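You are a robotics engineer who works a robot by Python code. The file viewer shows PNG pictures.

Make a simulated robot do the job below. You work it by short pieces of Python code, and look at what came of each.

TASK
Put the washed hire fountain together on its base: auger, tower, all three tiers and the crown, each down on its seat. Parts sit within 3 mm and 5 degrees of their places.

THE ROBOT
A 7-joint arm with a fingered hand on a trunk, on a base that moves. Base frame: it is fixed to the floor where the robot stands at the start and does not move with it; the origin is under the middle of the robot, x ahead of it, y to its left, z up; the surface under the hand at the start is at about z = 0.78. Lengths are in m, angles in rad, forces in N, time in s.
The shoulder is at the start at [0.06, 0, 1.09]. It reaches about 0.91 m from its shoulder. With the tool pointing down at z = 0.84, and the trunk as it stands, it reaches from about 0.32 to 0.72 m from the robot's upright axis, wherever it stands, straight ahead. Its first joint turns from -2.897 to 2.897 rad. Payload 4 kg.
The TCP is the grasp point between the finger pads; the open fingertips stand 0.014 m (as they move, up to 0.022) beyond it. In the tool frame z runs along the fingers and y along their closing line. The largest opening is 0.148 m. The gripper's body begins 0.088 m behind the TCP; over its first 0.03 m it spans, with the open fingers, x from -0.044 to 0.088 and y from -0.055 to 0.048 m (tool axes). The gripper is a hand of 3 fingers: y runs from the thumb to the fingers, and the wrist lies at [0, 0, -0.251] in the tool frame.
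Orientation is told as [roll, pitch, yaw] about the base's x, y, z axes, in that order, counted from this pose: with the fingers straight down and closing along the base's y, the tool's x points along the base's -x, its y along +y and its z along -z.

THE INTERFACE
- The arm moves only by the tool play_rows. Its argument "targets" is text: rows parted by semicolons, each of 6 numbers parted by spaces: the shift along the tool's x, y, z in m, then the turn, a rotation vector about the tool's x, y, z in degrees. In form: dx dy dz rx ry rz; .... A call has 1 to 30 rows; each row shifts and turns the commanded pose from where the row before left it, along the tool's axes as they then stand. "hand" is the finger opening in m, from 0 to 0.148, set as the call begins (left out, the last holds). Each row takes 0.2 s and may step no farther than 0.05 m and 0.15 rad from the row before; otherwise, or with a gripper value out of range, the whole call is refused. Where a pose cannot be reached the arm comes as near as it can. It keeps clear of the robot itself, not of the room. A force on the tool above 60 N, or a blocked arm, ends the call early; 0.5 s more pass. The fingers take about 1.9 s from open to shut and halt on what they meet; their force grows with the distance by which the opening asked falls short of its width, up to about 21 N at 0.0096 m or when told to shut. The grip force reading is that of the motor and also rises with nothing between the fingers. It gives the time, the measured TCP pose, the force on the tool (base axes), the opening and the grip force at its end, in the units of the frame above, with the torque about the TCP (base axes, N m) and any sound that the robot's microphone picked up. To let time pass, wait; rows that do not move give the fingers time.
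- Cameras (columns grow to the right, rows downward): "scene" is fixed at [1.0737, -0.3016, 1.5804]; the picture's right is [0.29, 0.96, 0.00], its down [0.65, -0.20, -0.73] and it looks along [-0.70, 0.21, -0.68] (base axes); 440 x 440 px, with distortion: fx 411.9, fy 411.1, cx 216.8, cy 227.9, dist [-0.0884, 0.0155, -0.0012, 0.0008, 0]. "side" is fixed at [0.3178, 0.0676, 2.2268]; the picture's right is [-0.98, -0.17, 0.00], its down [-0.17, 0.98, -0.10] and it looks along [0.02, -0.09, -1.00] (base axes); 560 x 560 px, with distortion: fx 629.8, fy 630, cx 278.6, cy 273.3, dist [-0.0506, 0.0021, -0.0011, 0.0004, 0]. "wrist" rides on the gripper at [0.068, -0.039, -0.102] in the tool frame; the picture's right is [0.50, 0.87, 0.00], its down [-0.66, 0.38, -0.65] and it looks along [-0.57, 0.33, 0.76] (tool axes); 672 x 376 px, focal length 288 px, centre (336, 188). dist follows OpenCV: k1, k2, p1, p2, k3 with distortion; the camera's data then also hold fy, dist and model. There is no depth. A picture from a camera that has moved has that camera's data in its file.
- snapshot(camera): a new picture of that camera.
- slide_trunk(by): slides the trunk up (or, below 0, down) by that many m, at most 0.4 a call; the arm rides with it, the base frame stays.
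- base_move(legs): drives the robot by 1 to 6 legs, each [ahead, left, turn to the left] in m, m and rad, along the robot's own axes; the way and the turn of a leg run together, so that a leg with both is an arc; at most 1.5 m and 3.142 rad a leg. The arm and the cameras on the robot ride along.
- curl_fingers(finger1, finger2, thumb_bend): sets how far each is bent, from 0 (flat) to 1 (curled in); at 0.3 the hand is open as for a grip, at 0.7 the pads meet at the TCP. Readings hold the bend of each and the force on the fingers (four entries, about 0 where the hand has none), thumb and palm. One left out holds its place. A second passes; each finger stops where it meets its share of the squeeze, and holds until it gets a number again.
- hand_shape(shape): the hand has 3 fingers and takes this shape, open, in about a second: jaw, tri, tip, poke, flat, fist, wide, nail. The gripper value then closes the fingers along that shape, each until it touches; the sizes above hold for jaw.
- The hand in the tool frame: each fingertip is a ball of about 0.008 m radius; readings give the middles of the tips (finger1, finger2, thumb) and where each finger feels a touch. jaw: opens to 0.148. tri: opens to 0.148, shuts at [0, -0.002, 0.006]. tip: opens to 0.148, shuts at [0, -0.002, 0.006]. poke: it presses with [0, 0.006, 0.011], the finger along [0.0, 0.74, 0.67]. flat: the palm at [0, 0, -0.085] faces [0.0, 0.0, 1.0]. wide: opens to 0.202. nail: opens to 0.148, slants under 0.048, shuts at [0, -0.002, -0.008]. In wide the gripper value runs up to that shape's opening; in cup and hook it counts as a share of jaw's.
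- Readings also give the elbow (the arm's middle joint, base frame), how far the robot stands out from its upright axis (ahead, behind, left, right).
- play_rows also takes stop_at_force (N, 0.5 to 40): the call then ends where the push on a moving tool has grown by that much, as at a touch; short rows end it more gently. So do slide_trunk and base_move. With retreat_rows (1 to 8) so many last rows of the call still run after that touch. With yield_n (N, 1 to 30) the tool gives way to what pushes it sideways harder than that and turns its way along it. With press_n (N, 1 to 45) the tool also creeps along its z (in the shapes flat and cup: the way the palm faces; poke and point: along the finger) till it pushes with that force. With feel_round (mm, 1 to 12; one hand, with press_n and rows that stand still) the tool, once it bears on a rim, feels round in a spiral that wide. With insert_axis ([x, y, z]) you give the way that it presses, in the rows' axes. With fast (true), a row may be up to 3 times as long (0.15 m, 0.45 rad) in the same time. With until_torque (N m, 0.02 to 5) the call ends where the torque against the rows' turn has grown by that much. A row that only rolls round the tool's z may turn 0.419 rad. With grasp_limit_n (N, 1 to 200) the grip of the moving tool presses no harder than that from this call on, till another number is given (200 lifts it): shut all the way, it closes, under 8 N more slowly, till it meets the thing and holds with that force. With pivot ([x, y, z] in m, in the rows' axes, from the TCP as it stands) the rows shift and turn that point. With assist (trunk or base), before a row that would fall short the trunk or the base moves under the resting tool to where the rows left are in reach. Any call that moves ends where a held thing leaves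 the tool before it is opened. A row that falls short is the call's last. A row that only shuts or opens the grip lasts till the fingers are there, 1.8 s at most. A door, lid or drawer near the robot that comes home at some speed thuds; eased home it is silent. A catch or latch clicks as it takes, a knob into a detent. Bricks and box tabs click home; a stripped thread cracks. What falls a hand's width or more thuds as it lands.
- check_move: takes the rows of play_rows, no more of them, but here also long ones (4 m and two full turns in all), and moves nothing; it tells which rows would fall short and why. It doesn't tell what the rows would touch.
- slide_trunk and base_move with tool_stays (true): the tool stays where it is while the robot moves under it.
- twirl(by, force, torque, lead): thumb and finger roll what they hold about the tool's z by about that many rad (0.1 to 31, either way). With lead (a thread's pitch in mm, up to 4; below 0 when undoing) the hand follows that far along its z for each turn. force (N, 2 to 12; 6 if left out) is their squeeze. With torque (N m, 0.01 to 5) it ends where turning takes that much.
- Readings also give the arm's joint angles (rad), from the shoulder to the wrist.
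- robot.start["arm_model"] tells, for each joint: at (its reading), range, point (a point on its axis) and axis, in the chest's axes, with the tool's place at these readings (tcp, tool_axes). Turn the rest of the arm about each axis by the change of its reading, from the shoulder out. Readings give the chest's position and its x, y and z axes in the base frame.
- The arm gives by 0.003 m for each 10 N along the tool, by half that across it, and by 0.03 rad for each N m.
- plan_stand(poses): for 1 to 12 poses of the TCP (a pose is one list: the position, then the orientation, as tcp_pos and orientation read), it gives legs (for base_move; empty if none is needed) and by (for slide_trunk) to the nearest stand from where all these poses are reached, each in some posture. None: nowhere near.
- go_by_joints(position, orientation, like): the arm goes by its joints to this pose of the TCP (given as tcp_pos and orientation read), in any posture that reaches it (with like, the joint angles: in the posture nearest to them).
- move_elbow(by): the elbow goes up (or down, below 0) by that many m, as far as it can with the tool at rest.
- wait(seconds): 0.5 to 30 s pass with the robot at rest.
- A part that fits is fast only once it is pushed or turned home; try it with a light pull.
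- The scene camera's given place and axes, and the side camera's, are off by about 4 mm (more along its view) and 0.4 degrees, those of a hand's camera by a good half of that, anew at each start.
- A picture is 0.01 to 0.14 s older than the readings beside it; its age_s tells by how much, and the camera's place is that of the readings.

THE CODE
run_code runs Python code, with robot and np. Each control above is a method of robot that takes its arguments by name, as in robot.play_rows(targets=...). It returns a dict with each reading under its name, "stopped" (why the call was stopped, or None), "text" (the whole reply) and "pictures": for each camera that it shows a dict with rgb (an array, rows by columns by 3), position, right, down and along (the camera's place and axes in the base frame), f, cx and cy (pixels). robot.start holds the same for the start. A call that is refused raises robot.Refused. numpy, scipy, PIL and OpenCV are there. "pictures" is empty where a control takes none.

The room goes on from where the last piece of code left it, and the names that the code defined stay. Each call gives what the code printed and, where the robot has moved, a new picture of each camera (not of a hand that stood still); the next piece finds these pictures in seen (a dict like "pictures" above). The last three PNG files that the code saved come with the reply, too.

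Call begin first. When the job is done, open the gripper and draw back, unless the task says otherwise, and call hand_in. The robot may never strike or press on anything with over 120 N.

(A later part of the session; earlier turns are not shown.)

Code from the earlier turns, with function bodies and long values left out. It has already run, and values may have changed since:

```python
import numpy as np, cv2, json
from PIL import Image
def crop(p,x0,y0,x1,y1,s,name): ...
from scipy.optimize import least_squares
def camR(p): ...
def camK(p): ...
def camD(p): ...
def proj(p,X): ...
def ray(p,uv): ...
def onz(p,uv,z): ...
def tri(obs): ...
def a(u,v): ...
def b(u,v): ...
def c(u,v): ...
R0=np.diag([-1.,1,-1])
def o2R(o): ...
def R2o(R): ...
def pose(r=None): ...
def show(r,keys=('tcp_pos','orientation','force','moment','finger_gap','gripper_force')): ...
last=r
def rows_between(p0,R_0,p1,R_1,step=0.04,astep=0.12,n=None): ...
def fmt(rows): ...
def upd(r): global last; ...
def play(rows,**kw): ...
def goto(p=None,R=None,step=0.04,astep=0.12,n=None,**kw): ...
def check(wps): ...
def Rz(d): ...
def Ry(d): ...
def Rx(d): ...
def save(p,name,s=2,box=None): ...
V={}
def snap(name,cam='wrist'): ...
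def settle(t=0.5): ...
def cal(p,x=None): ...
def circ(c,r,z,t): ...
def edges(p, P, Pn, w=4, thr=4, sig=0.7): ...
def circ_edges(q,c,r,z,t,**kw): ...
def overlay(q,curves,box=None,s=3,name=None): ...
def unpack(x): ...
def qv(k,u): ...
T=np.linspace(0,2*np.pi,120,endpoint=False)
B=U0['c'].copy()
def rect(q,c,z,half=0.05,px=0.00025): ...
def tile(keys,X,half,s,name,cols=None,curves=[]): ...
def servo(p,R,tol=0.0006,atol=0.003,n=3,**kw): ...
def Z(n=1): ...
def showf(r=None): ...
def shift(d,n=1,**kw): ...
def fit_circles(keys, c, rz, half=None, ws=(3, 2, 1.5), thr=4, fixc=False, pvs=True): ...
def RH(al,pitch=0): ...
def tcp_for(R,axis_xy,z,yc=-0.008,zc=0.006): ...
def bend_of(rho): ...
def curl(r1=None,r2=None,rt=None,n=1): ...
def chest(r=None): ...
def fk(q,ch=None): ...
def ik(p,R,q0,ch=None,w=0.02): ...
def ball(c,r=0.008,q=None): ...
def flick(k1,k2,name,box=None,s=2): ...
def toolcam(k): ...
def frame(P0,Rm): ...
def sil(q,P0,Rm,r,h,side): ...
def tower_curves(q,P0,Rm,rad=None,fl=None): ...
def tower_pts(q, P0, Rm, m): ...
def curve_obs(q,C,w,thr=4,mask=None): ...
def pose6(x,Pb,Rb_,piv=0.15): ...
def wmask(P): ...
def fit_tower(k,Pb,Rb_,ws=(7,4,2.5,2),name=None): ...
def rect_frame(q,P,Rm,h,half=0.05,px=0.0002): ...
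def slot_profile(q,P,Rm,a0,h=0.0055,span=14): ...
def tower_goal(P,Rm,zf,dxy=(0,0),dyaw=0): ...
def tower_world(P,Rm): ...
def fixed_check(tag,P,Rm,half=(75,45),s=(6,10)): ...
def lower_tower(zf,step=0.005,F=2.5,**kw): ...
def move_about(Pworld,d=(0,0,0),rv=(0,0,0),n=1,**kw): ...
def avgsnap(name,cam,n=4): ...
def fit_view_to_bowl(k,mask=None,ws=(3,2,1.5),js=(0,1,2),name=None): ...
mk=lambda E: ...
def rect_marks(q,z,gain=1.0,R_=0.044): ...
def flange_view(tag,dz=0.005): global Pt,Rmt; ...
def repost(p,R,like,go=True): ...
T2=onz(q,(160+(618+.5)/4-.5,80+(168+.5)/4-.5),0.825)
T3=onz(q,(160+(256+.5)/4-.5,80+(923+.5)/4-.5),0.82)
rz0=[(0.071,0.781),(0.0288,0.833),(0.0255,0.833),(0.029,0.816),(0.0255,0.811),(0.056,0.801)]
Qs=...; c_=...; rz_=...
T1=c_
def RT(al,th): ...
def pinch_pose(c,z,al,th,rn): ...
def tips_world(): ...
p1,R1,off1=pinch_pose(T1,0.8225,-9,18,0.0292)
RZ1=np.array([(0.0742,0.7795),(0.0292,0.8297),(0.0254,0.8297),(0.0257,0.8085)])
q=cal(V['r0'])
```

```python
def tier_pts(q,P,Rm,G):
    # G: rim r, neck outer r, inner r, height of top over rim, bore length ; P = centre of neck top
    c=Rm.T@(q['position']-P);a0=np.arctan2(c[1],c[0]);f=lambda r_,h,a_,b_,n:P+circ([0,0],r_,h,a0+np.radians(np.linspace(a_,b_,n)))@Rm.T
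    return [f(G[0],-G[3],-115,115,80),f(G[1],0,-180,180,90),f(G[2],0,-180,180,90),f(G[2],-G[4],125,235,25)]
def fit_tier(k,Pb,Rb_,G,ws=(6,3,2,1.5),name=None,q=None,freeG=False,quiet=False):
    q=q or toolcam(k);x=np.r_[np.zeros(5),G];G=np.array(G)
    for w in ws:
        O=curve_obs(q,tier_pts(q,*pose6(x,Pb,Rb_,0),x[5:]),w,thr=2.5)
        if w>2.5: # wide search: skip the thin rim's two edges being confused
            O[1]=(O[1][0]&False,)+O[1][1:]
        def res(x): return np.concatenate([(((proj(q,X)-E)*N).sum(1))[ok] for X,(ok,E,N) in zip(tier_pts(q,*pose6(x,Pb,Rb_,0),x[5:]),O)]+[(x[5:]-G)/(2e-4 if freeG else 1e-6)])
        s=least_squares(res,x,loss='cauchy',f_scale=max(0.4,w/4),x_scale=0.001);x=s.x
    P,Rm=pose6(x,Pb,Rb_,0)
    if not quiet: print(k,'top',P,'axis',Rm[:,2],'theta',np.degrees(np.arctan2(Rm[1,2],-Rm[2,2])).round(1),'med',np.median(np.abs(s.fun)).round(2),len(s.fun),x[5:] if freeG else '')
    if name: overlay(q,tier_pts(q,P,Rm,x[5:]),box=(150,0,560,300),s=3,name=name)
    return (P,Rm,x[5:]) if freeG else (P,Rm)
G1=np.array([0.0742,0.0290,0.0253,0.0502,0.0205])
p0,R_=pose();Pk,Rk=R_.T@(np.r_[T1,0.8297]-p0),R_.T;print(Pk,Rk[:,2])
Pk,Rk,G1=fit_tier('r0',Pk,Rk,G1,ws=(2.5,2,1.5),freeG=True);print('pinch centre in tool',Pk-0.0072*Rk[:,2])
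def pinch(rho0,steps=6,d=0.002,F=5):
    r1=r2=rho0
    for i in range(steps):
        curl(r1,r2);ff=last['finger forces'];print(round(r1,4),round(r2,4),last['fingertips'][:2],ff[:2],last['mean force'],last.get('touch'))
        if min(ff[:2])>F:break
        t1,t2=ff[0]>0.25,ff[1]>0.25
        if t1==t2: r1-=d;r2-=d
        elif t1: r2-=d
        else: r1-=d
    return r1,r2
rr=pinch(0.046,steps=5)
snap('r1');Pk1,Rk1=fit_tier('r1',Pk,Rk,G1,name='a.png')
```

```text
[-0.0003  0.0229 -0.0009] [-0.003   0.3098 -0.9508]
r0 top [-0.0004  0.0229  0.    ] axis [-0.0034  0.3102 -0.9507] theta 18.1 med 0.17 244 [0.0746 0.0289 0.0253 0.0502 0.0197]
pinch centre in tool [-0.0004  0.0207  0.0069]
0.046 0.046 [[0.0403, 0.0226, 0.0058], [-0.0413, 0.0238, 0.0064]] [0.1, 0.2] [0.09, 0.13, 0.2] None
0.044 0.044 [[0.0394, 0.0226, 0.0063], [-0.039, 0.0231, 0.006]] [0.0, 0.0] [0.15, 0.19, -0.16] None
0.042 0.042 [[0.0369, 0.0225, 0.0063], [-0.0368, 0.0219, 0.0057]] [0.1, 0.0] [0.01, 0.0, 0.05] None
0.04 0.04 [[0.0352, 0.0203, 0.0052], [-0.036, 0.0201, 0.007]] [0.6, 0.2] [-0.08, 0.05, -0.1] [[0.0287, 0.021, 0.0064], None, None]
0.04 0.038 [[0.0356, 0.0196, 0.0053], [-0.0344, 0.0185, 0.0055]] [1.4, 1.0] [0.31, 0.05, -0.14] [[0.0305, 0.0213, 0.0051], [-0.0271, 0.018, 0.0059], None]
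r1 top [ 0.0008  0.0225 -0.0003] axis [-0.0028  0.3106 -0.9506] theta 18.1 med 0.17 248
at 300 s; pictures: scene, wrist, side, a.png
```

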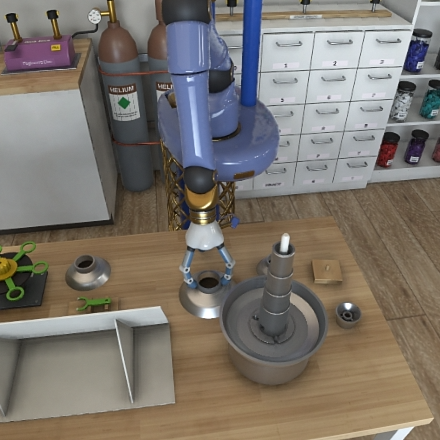

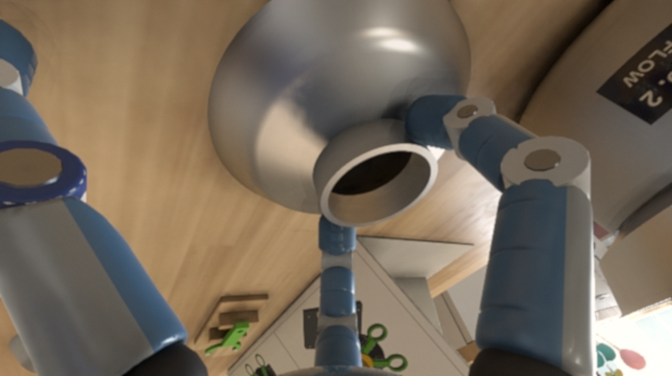

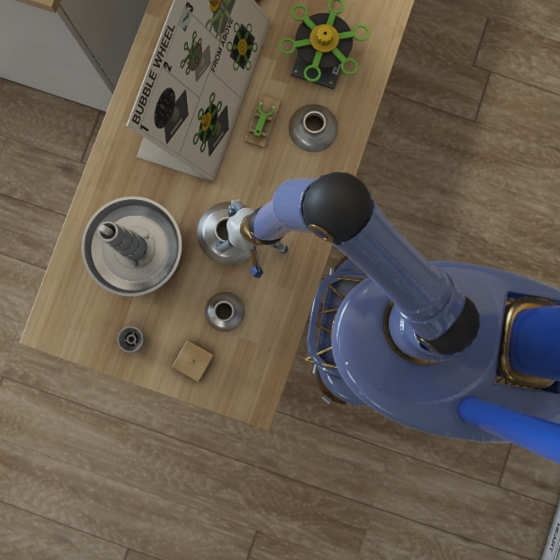

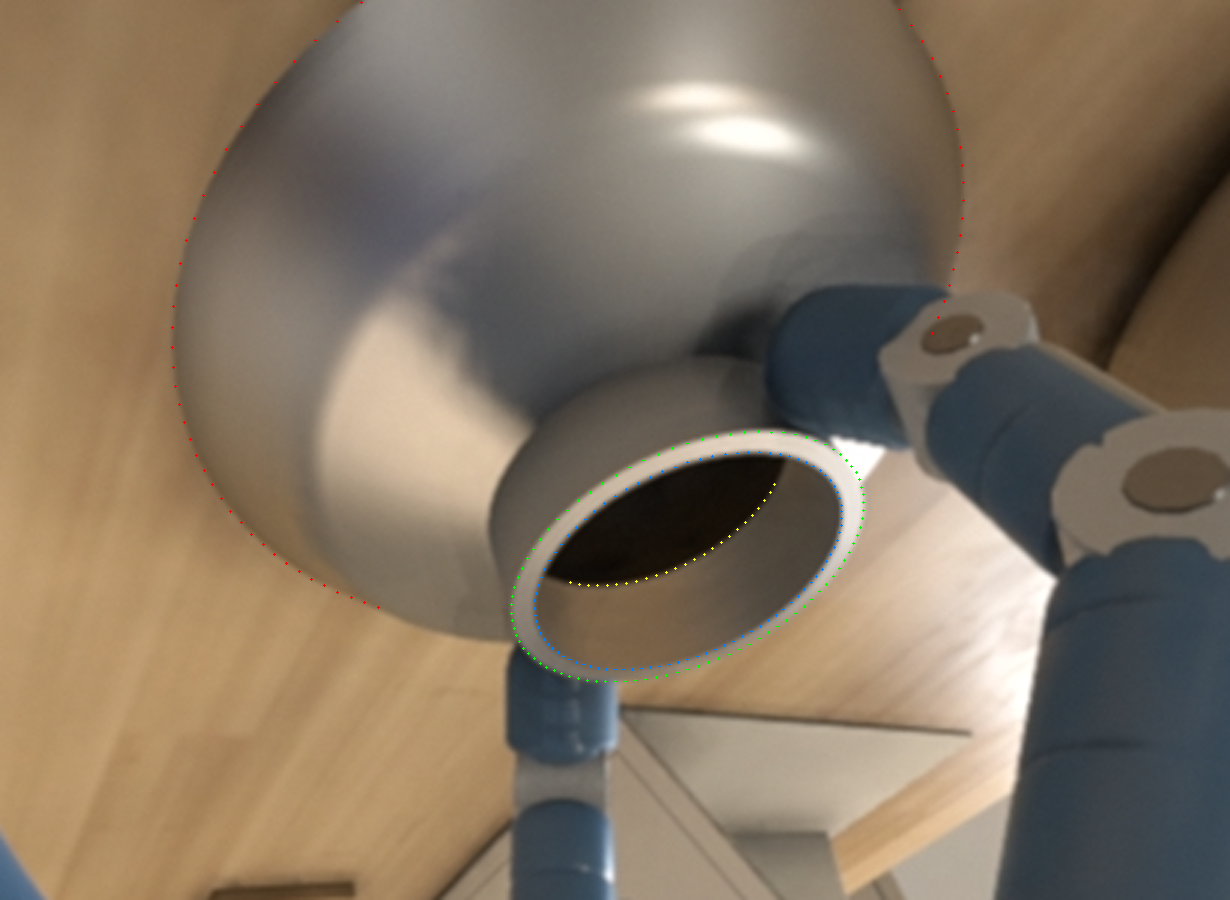

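```python
for rho in (0.037,0.035,0.033,0.031):
    curl(rho,rho);print(rho,last['fingertips'][:2],last['finger forces'][:2],last['mean force'],last.get('touch'))
    snap('r2');Pk1,Rk1=fit_tier('r2',Pk1,Rk1,G1)
    if min(last['finger forces'][:2])>6:break
```

```text
0.037 [[0.0326, 0.0185, 0.0074], [-0.0342, 0.0188, 0.005]] [5.6, 5.6] [0.32, 0.1, 0.49] [[0.0275, 0.0202, 0.0076], [-0.0293, 0.0164, 0.005], None]
r2 top [-0.0013  0.0216 -0.0007] axis [-0.0018  0.3104 -0.9506] theta 18.1 med 0.17 248 
0.035 [[0.0352, 0.0185, 0.0058], [-0.0314, 0.0197, 0.008]] [6.9, 6.8] [0.02, -0.05, -0.16] [[0.029, 0.0203, 0.0061], [-0.0274, 0.0192, 0.0065], None]
r2 top [ 0.0004  0.0223 -0.0008] axis [-0.0106  0.3113 -0.9503] theta 18.1 med 0.16 247
at 302 s; pictures: scene, wrist, side
```

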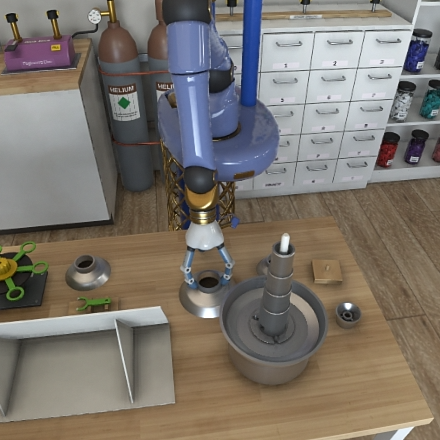

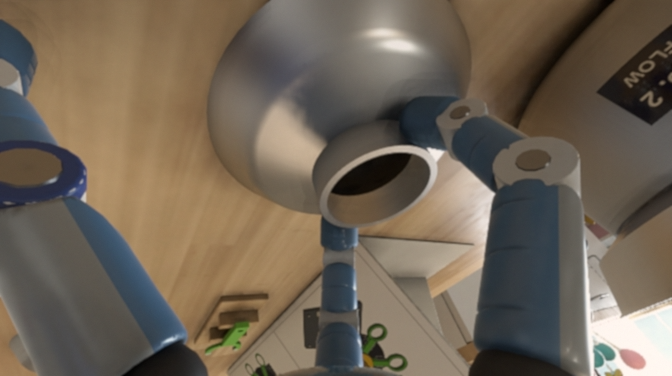

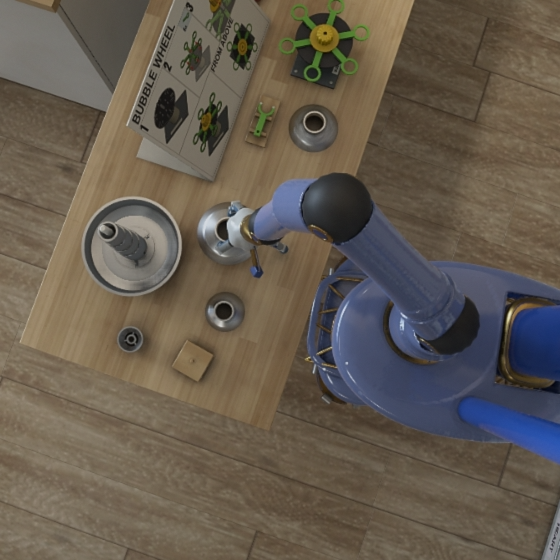

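```python
settle();showf()
shift([0,0,0.010],5);settle(1);showf();snap('r3');Pk1,Rk1=fit_tier('r3',Pk1,Rk1,G1)
settle(4);showf();snap('r4');Pk1,Rk1=fit_tier('r4',Pk1,Rk1,G1,name='a.png');print(last['joint angles'])
```

```text
tcp_pos=[0.4447, -0.1403, 0.8216] | orientation=[0.315, -0.004, -1.724] | force=[-0.4, 1.4, 1.2] | moment=[-0.03, 0.03, -0.02] | finger_gap=0.1213 | gripper_force=6.8 | stopped= None
    [[0.0339, 0.0188, 0.0058], [-0.0331, 0.0205, 0.0078], [-0.0005, -0.1114, -0.0138]] [7.0, 6.7, 0.1, 0.1, 0.0, 0.1] [('mean force', [-0.03, 0.1, -0.38]), ('touch', [[0.029, 0.0205, 0.0054], [-0.0264, 0.0191, 0.0071], None])]
tcp_pos=[0.4433, -0.1418, 0.8317] | orientation=[0.317, 0.0, -1.725] | force=[0.2, -0.4, -1.6] | moment=[0.0, 0.03, 0.03] | finger_gap=0.1213 | gripper_force=6.5 | stopped= None
    [[0.0339, 0.0188, 0.0058], [-0.0331, 0.0205, 0.0078], [-0.0005, -0.1114, -0.0138]] [6.8, 6.8, 0.0, 0.0, 0.0, 0.0] [('mean force', [-0.01, 0.07, -1.25]), ('touch', [[0.0287, 0.0202, 0.0055], [-0.0267, 0.0189, 0.0071], None])]
r3 top [-0.0003  0.0224 -0.0009] axis [-0.0141  0.3094 -0.9508] theta 18.0 med 0.17 244 
tcp_pos=[0.4433, -0.1418, 0.8317] | orientation=[0.317, 0.0, -1.725] | force=[0.3, 0.0, -1.4] | moment=[0.01, 0.05, 0.03] | finger_gap=0.1213 | gripper_force=6.4 | stopped= None
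    [[0.0339, 0.0188, 0.0058], [-0.0331, 0.0205, 0.0078], [-0.0005, -0.1114, -0.0138]] [6.8, 6.8, 0.0, 0.0, 0.0, 0.0] [('mean force', [0.01, -0.14, -1.32]), ('touch', [[0.0283, 0.0198, 0.0061], [-0.0274, 0.0195, 0.0076], None])]
r4 top [-0.0003  0.0224 -0.0009] axis [-0.0137  0.3093 -0.9509] theta 18.0 med 0.17 245 
[0.489, 0.728, 0.136, 2.197, 0.183, -0.087, -0.436]
at 309 s; pictures: scene, wrist, side, a.png
```

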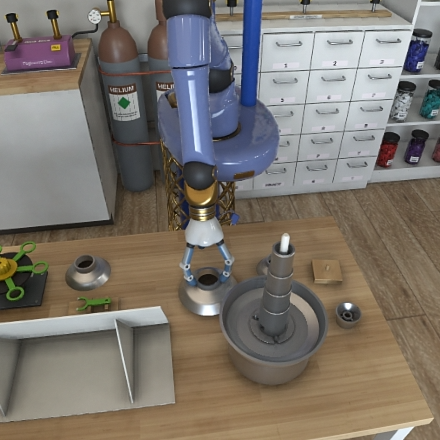

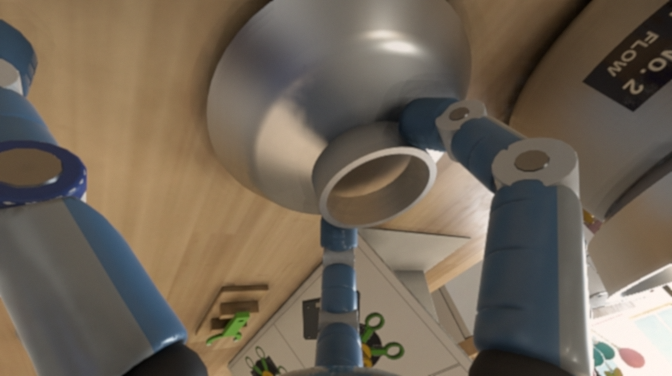

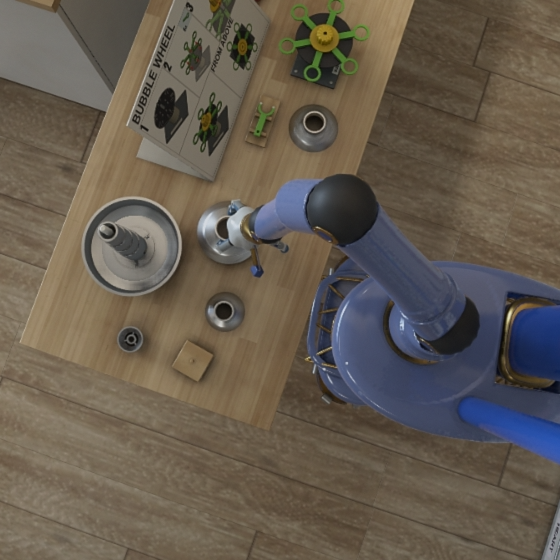

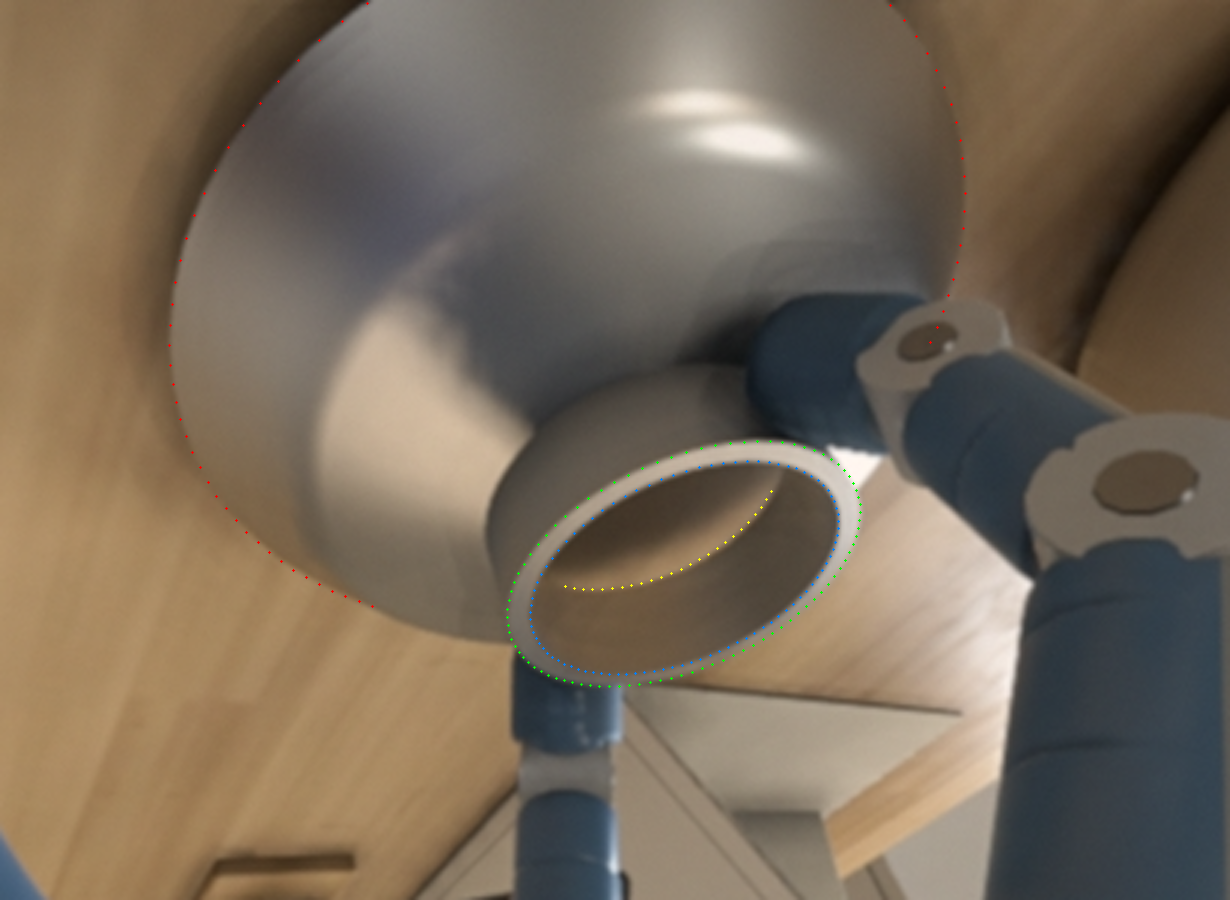

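```python
q=cal(V['p0t']);e1=[onz(q,uv,0.78) for uv in [(268.5,428),(415,0)]];print(e1)
g=V['t0']['rgb'].astype(float);q=cal(V['t0'])
ys=np.linspace(-0.7,0.25,60);X=np.c_[(0.256+0.161*ys)/0.987,ys,np.full(60,0.78)]
P=proj(q,X);Tn=np.gradient(P,axis=0);Tn/=np.linalg.norm(Tn,axis=1)[:,None];E,ok=edges(q,P,np.c_[Tn[:,1],-Tn[:,0]],w=5,thr=3)
W=np.array([onz(q,e,0.78) for e in E[ok]]);dd=0.987*W[:,0]-0.161*W[:,1];print(np.median(dd),np.c_[W[:,1],dd][::4].round(3).tolist())
EDGE=np.median(dd)
def edge_spot(y,d): return np.array([(EDGE+d+0.161*y)/0.987,y])
E1=edge_spot(-0.22,0.094);print(E1)
shift([0,0,0.02],3)
upd(robot.base_move(legs=[[-0.08,0,0]]));show(last)
p_,R_,_=pinch_pose(E1,0.8225+0.025,-9,18,0.0275)
check([(p_,R_),(p_-[0,0,0.025],R_),pinch_pose(E1,0.8225,-9,33,0.0275)[:2],pinch_pose(E1,0.95,-9,33,0.0275)[:2],pinch_pose([0.5,-0.1],1.19,-5,33,0.0275)[:2],pinch_pose(B,1.19,-5,33,0.0275)[:2],pinch_pose(B,0.96,-5,33,0.0275)[:2]])
```

```text
[array([0.2948, 0.2797, 0.78  ]), array([ 0.1242, -0.789 ,  0.78  ])]
0.2478930191847506 [[-0.699, 0.251], [-0.635, 0.251], [-0.57, 0.25], [-0.506, 0.25], [-0.361, 0.249], [-0.248, 0.248], [-0.183, 0.248], [-0.119, 0.247], [-0.038, 0.246], [0.059, 0.245], [0.171, 0.245]]
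[ 0.3105 -0.22  ]
tcp_pos=[0.3635, -0.1403, 0.8524] | orientation=[0.313, -0.001, -1.725] | force=[0.7, 0.5, -1.9] | moment=[-0.02, 0.04, 0.02] | finger_gap=0.1214 | gripper_force=6.5 | stopped= None
every row is in reach
fingertips at the last pose, as now bent (base frame): [[0.654, -0.028, 0.96], [0.65, -0.095, 0.959], [0.532, -0.051, 0.905]]
at 312 s; pictures: scene, wrist, side
```

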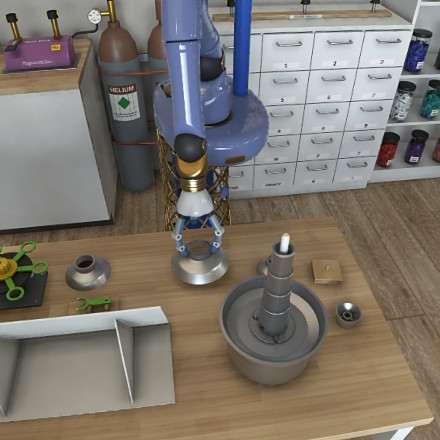

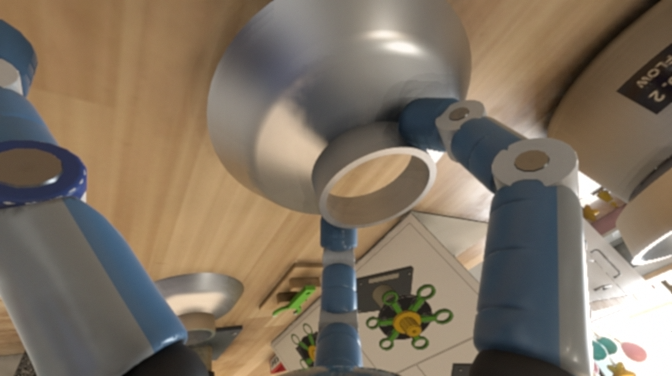

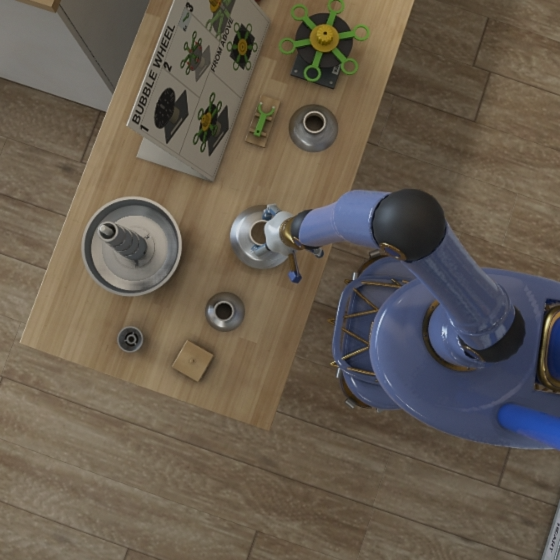

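```python
def part_goal(P,Rm,xy,ztop,al):
    # tool pose that puts the part (P,Rm in tool) upright with its top centre at xy,ztop; tool y azimuth al
    a_=Rm[:,2];y=np.array([0,1.,0]);y=y-a_*(y@a_);y/=np.linalg.norm(y);Ft=np.c_[y,np.cross(a_,y),a_]
    R=Rz(al)@Ft.T;return np.r_[xy[:2],ztop]-R@P,R
snap('r5');Pk1,Rk1=fit_tier('r5',Pk1,Rk1,G1)
p_,R_=part_goal(Pk1,Rk1,E1,0.8297+0.012,-9);goto(p_,R_,step=0.012);showf();print(last['joint angles'])
shift([0,0,-0.016],12,stop_at_force=2);settle();showf();print(tower_world(Pk1,Rk1)[0])
curl(0.046,0.046);curl(0.058,0.058);showf()
snap('r6');Pk1,Rk1=fit_tier('r6',Pk1,Rk1,G1);T1=tower_world(Pk1,Rk1)[0];print(T1)
p_,R_,off=pinch_pose(T1,0.8225,-9,25,0.0275);goto(p_,R_,astep=0.03);print(tips_world(),last['force'])
p_,R_,off=pinch_pose(T1,0.8225,-9,32,0.0275);goto(p_,R_,astep=0.03,stop_at_force=4);servo(p_,R_,n=2);showf();print(tips_world(),last['joint angles'])
snap('r7');p0,R_=pose();Pk1,Rk1=fit_tier('r7',R_.T@(np.r_[T1[:2],0.8297]-p0),R_.T,G1,name='a.png');print('pinch centre in tool',Pk1-0.0072*Rk1[:,2])
```

```text
r5 top [-0.0003  0.0224 -0.0008] axis [-0.0137  0.3057 -0.952 ] theta 17.8 med 0.21 254 
tcp_pos=[0.2911, -0.2177, 0.8335] | orientation=[0.314, -0.01, -1.731] | force=[-0.8, -0.5, -0.5] | moment=[0.03, 0.02, 0.02] | finger_gap=0.1213 | gripper_force=7.4 | stopped= None
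    [[0.0339, 0.0188, 0.0058], [-0.0331, 0.0205, 0.0078], [-0.0005, -0.1114, -0.0138]] [6.9, 6.9, 0.1, 0.0, 0.1, 0.0] [('touch', [[0.0292, 0.0198, 0.0065], [-0.027, 0.0189, 0.0077], None])]
[0.88, 0.707, 0.239, 2.295, -0.016, -0.12, -0.543]
STOPPED stopped in row 12: the force on the tool changed by as much as was asked; the commanded pose now lies on the row's line, as far along as the tool got
tcp_pos=[0.2902, -0.2165, 0.821] | orientation=[0.314, -0.009, -1.733] | force=[0.1, -0.4, -0.8] | moment=[0.06, 0.05, 0.0] | finger_gap=0.1194 | gripper_force=3.6 | stopped= None
    [[0.0331, 0.0172, 0.007], [-0.0347, 0.0184, 0.0061], [-0.0005, -0.1114, -0.0138]] [3.7, 3.9, 0.1, 0.1, 0.1, 0.1] [('mean force', [0.14, -0.4, 0.12]), ('touch', [[0.027, 0.0181, 0.0064], [-0.0297, 0.0172, 0.0062], None])]
[ 0.3109 -0.2201  0.8287]
tcp_pos=[0.2902, -0.2165, 0.8206] | orientation=[0.315, -0.018, -1.733] | force=[0.7, 0.5, -0.5] | moment=[0.0, 0.01, -0.03] | finger_gap=0.135 | gripper_force=0.2 | stopped= None
    [[0.0506, 0.0287, 0.0057], [-0.05, 0.029, 0.006], [-0.0005, -0.1114, -0.0138]] [0.0, 0.0, 0.0, 0.0, 0.0, 0.0] [('mean force', [0.2, -0.02, 0.19])]
r6 top [ 0.0015  0.0242 -0.0006] axis [-0.0174  0.3081 -0.9512] theta 17.9 med 0.19 247 
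[ 0.313  -0.2186  0.8286]
[[ 0.3282 -0.1701  0.8265]
 [ 0.3129 -0.2695  0.8263]
 [ 0.1864 -0.1993  0.7859]] [-0.1, -0.1, 0.7]
tcp_pos=[0.2925, -0.2132, 0.8169] | orientation=[0.56, -0.008, -1.731] | force=[0.6, 0.8, -0.3] | moment=[0.01, 0.04, 0.0] | finger_gap=0.135 | gripper_force=0.1 | stopped= None
    [[0.0506, 0.0287, 0.0057], [-0.05, 0.029, 0.006], [-0.0005, -0.1114, -0.0138]] [0.0, 0.0, 0.0, 0.1, 0.0, 0.0] [('mean force', [-0.17, 0.05, -0.13])]
[[ 0.3276 -0.1675  0.8269]
 [ 0.3119 -0.2669  0.8276]
 [ 0.1919 -0.1978  0.7694]] [1.103, 0.859, 0.358, 2.405, -0.211, -0.522, -0.564]
r7 top [-0.0022  0.0252  0.001 ] axis [-0.0018  0.526  -0.8505] theta 31.7 med 0.28 216 
pinch centre in tool [-0.0021  0.0214  0.0072]
at 325 s; pictures: scene, wrist, side, a.png
```

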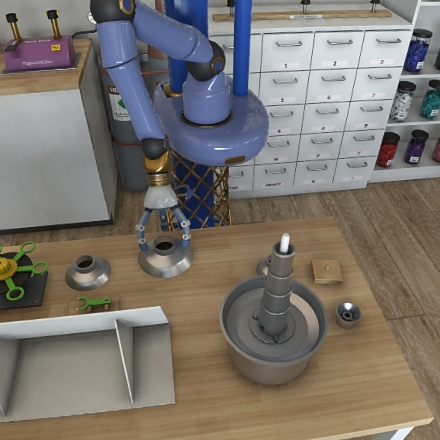

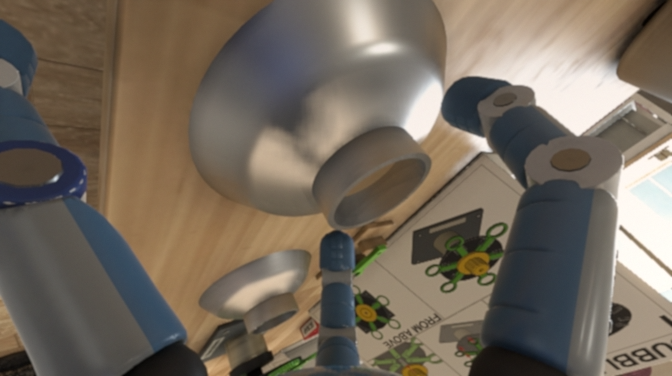

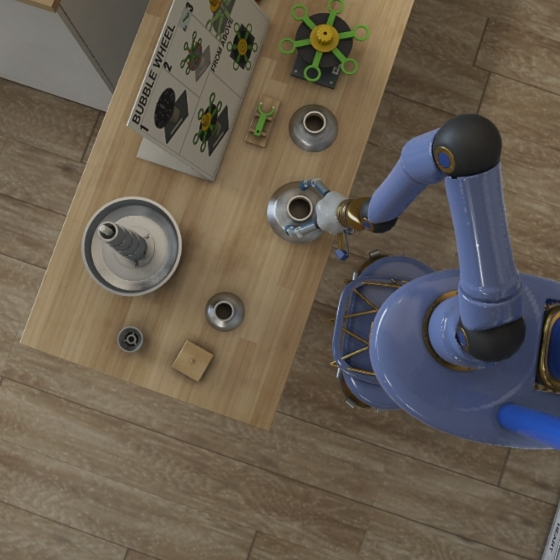

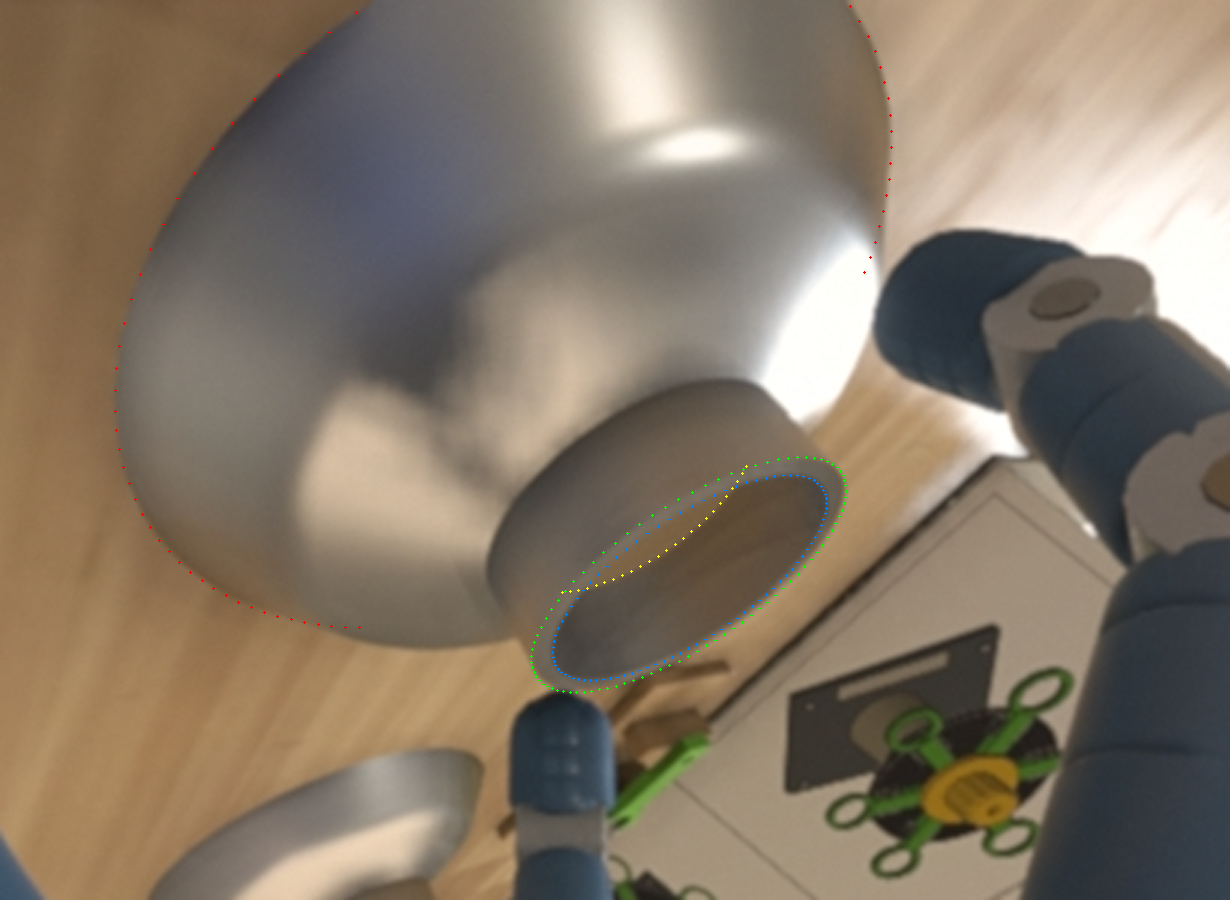

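```python
def tshift(d,n=1,**kw): return play([np.r_[np.array(d)/n,0,0,0]]*n,**kw)
def centre_pinch(tag,P,Rm,G,want,depth=0.0072,it=2):
    for i in range(it):
        e=P-depth*Rm[:,2]-np.array(want)
        if np.linalg.norm(e)<0.0007:break
        tshift(e);settle();snap(tag);P,Rm=fit_tier(tag,P-e,Rm,G);print('pinch centre in tool',P-depth*Rm[:,2])
    return P,Rm
Pk1,Rk1=centre_pinch('r8',Pk1,Rk1,G1,[0,0.0200,0.0062])
curl(0.046,0.046)
for rho in (0.042,0.040,0.038,0.036,0.034):
    curl(rho,rho);print(rho,last['fingertips'][:2],last['finger forces'][:2],last['mean force'],last.get('touch'))
    if min(last['finger forces'][:2])>6:break
snap('r9');Pk1,Rk1=fit_tier('r9',Pk1,Rk1,G1)
shift([0,0,0.010],5);settle(1);showf();snap('r10');Pk1,Rk1=fit_tier('r10',Pk1,Rk1,G1,name='a.png')
```

```text
r8 top [-0.0002  0.0232 -0.0006] axis [-0.0018  0.525  -0.8511] theta 31.7 med 0.26 212 
pinch centre in tool [-0.0002  0.0194  0.0056]
r8 top [-0.0004  0.0236  0.0009] axis [-0.0048  0.5291 -0.8485] theta 31.9 med 0.26 221 
pinch centre in tool [-0.0003  0.0198  0.007 ]
0.042 [[0.0379, 0.022, 0.0057], [-0.0385, 0.0228, 0.0063]] [0.1, 0.0] [0.08, -0.29, -0.29] None
0.04 [[0.0349, 0.0205, 0.0059], [-0.0359, 0.0208, 0.0058]] [0.1, 0.1] [-0.1, 0.08, -0.01] None
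0.038 [[0.0335, 0.0189, 0.0047], [-0.0355, 0.0193, 0.0049]] [2.2, 2.3] [0.44, 0.36, 0.18] [[0.0266, 0.0187, 0.0045], [-0.0283, 0.0192, 0.0053], None]
0.036 [[0.0323, 0.0171, 0.0062], [-0.0344, 0.0185, 0.0075]] [5.1, 4.3] [0.18, 0.21, 1.43] [[0.0281, 0.0162, 0.0073], [-0.0284, 0.0178, 0.0068], None]
0.034 [[0.0333, 0.0212, 0.0065], [-0.0332, 0.0193, 0.006]] [8.0, 8.1] [0.13, 0.34, 0.83] [[0.0277, 0.0213, 0.0063], [-0.0274, 0.0192, 0.0044], None]
r9 top [-0.001   0.0242 -0.0004] axis [-0.0154  0.5252 -0.8508] theta 31.7 med 0.27 213 
tcp_pos=[0.2926, -0.2167, 0.8269] | orientation=[0.559, -0.007, -1.728] | force=[-0.1, -0.8, -0.7] | moment=[0.0, 0.03, -0.01] | finger_gap=0.1226 | gripper_force=7.8 | stopped= None
    [[0.0333, 0.0212, 0.0065], [-0.0332, 0.0193, 0.006], [-0.0005, -0.1114, -0.0138]] [8.3, 8.2, 0.0, 0.0, 0.1, 0.0] [('mean force', [-0.16, -0.21, -1.43]), ('touch', [[0.0274, 0.0205, 0.006], [-0.028, 0.0187, 0.0051], None])]
r10 top [-0.001   0.024  -0.0005] axis [-0.0146  0.5269 -0.8498] theta 31.8 med 0.25 207
at 335 s; pictures: scene, wrist, side, a.png
```

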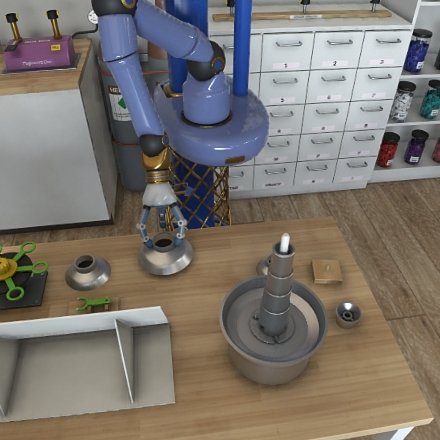

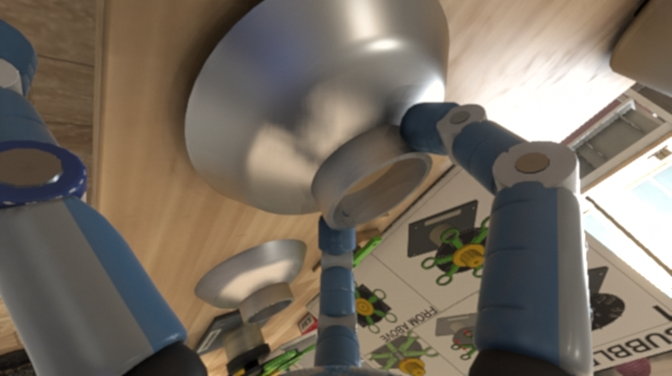

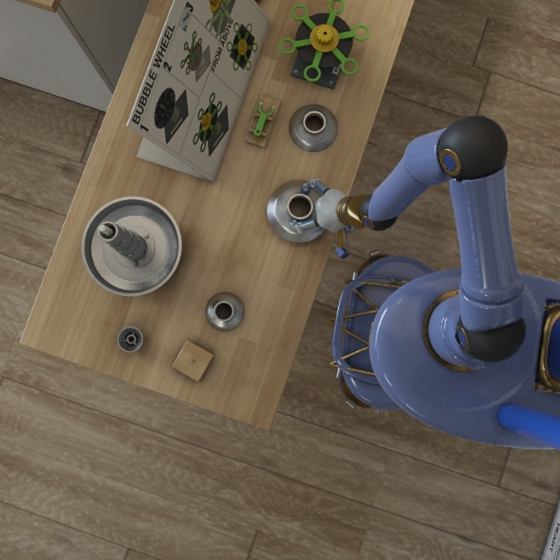

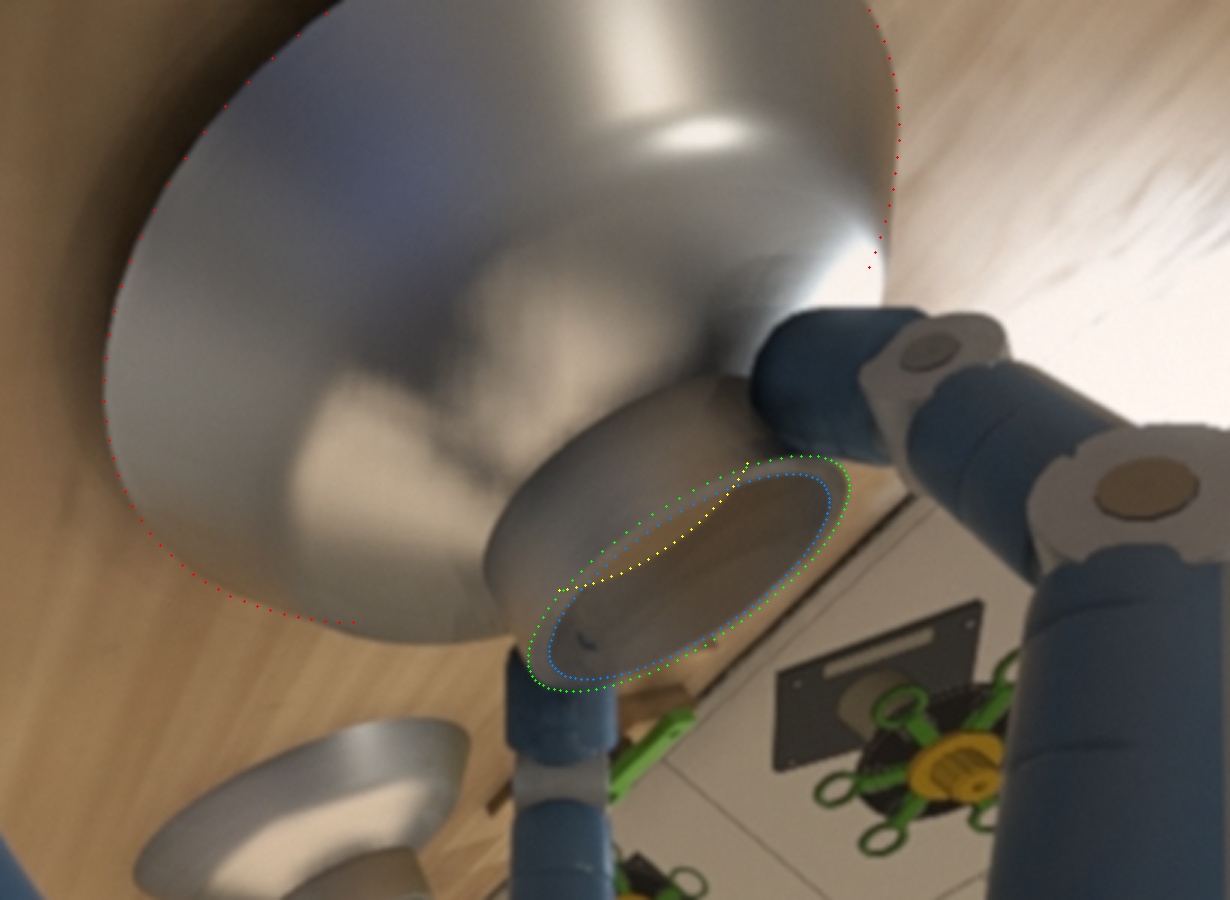

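```python
def part_to(P,Rm,xy,z,al,step=0.015,**kw):
    p_,R_=part_goal(P,Rm,xy,z,al);r=goto(p_,R_,step=step,astep=0.04,**kw);Pw,Rw=tower_world(P,Rm)
    print('top',Pw,'ax',Rw[:,2],r['force'],r['finger forces'][:2],r['joint angles']);return r
def tier_curves(Pw,Rw,G): return [Pw+circ([0,0],r_,h,T[::2])@Rw.T for r_,h in((G[0],-G[3]),(G[1],0),(G[2],0))]
TWC=[circ(B,0.0188,1.0905,T[::3]),circ(B,0.0036,1.126,T[::10])]
def tier_check(tag,P,Rm,G,half=(60,50),s=(8,9)):
    snap(tag+'s','scene');snap(tag+'t','side');Pw,Rw=tower_world(P,Rm);print('top',Pw,'ax',Rw[:,2])
    tile([tag+'s'],Pw-[0,0,0.02],half[0],s[0],'b.png',curves=tier_curves(Pw,Rw,G)+TWC);tile([tag+'t'],Pw-[0,0,0.02],half[1],s[1],'c.png',curves=tier_curves(Pw,Rw,G)+TWC)
part_to(Pk1,Rk1,T1,0.90,-9,0.012)
part_to(Pk1,Rk1,[0.40,-0.17],1.00,-9)
part_to(Pk1,Rk1,[0.48,-0.12],1.19,-7)
part_to(Pk1,Rk1,B,1.19,-5,0.012)
settle();snap('u0');Pk1,Rk1=fit_tier('u0',Pk1,Rk1,G1,ws=(3,2,1.5),name='a.png');showf()
tier_check('u0',Pk1,Rk1,G1,half=(75,60),s=(6,8))
```

```text
top [ 0.3123 -0.2177  0.9005] ax [-0.0032 -0.0072  1.    ] [-0.3, -0.2, -0.6] [8.2, 8.2] [1.178, 0.607, 0.468, 2.473, -0.22, -0.344, -0.459]
top [ 0.4031 -0.1698  0.9992] ax [-0.0007  0.0016  1.    ] [0.1, -0.1, -0.6] [8.2, 8.2] [0.841, 0.326, 0.445, 2.311, 0.028, -0.003, -0.323]
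top [ 0.4785 -0.1197  1.1904] ax [0.0009 0.0064 1.    ] [0.2, 0.0, -0.8] [8.2, 8.2] [0.641, 0.115, 0.428, 1.857, -0.023, 0.623, -0.087]
top [ 0.6522 -0.0594  1.188 ] ax [ 0.0058 -0.0022  1.    ] [-0.5, 1.4, -0.9] [8.2, 8.3] [0.265, 0.635, 0.346, 1.108, -0.314, 0.888, 0.185]
u0 top [-0.0011  0.0241 -0.0001] axis [-0.0189  0.5288 -0.8486] theta 31.9 med 0.23 226 
tcp_pos=[0.6318, -0.0567, 1.1751] | orientation=[0.551, -0.015, -1.67] | force=[0.0, -0.1, -1.5] | moment=[-0.01, 0.02, 0.03] | finger_gap=0.1226 | gripper_force=8.2 | stopped= None
    [[0.0333, 0.0212, 0.0065], [-0.0332, 0.0193, 0.006], [-0.0005, -0.1114, -0.0138]] [8.3, 8.2, 0.1, 0.0, 0.0, 0.0] [('mean force', [0.42, -0.06, -1.47]), ('touch', [[0.0271, 0.0205, 0.0055], [-0.0278, 0.0189, 0.0045], None])]
top [ 0.6521 -0.0597  1.1878] ax [ 0.0058 -0.0045  1.    ]
at 347 s; pictures: scene, wrist, side, a.png, b.png, c.png
```

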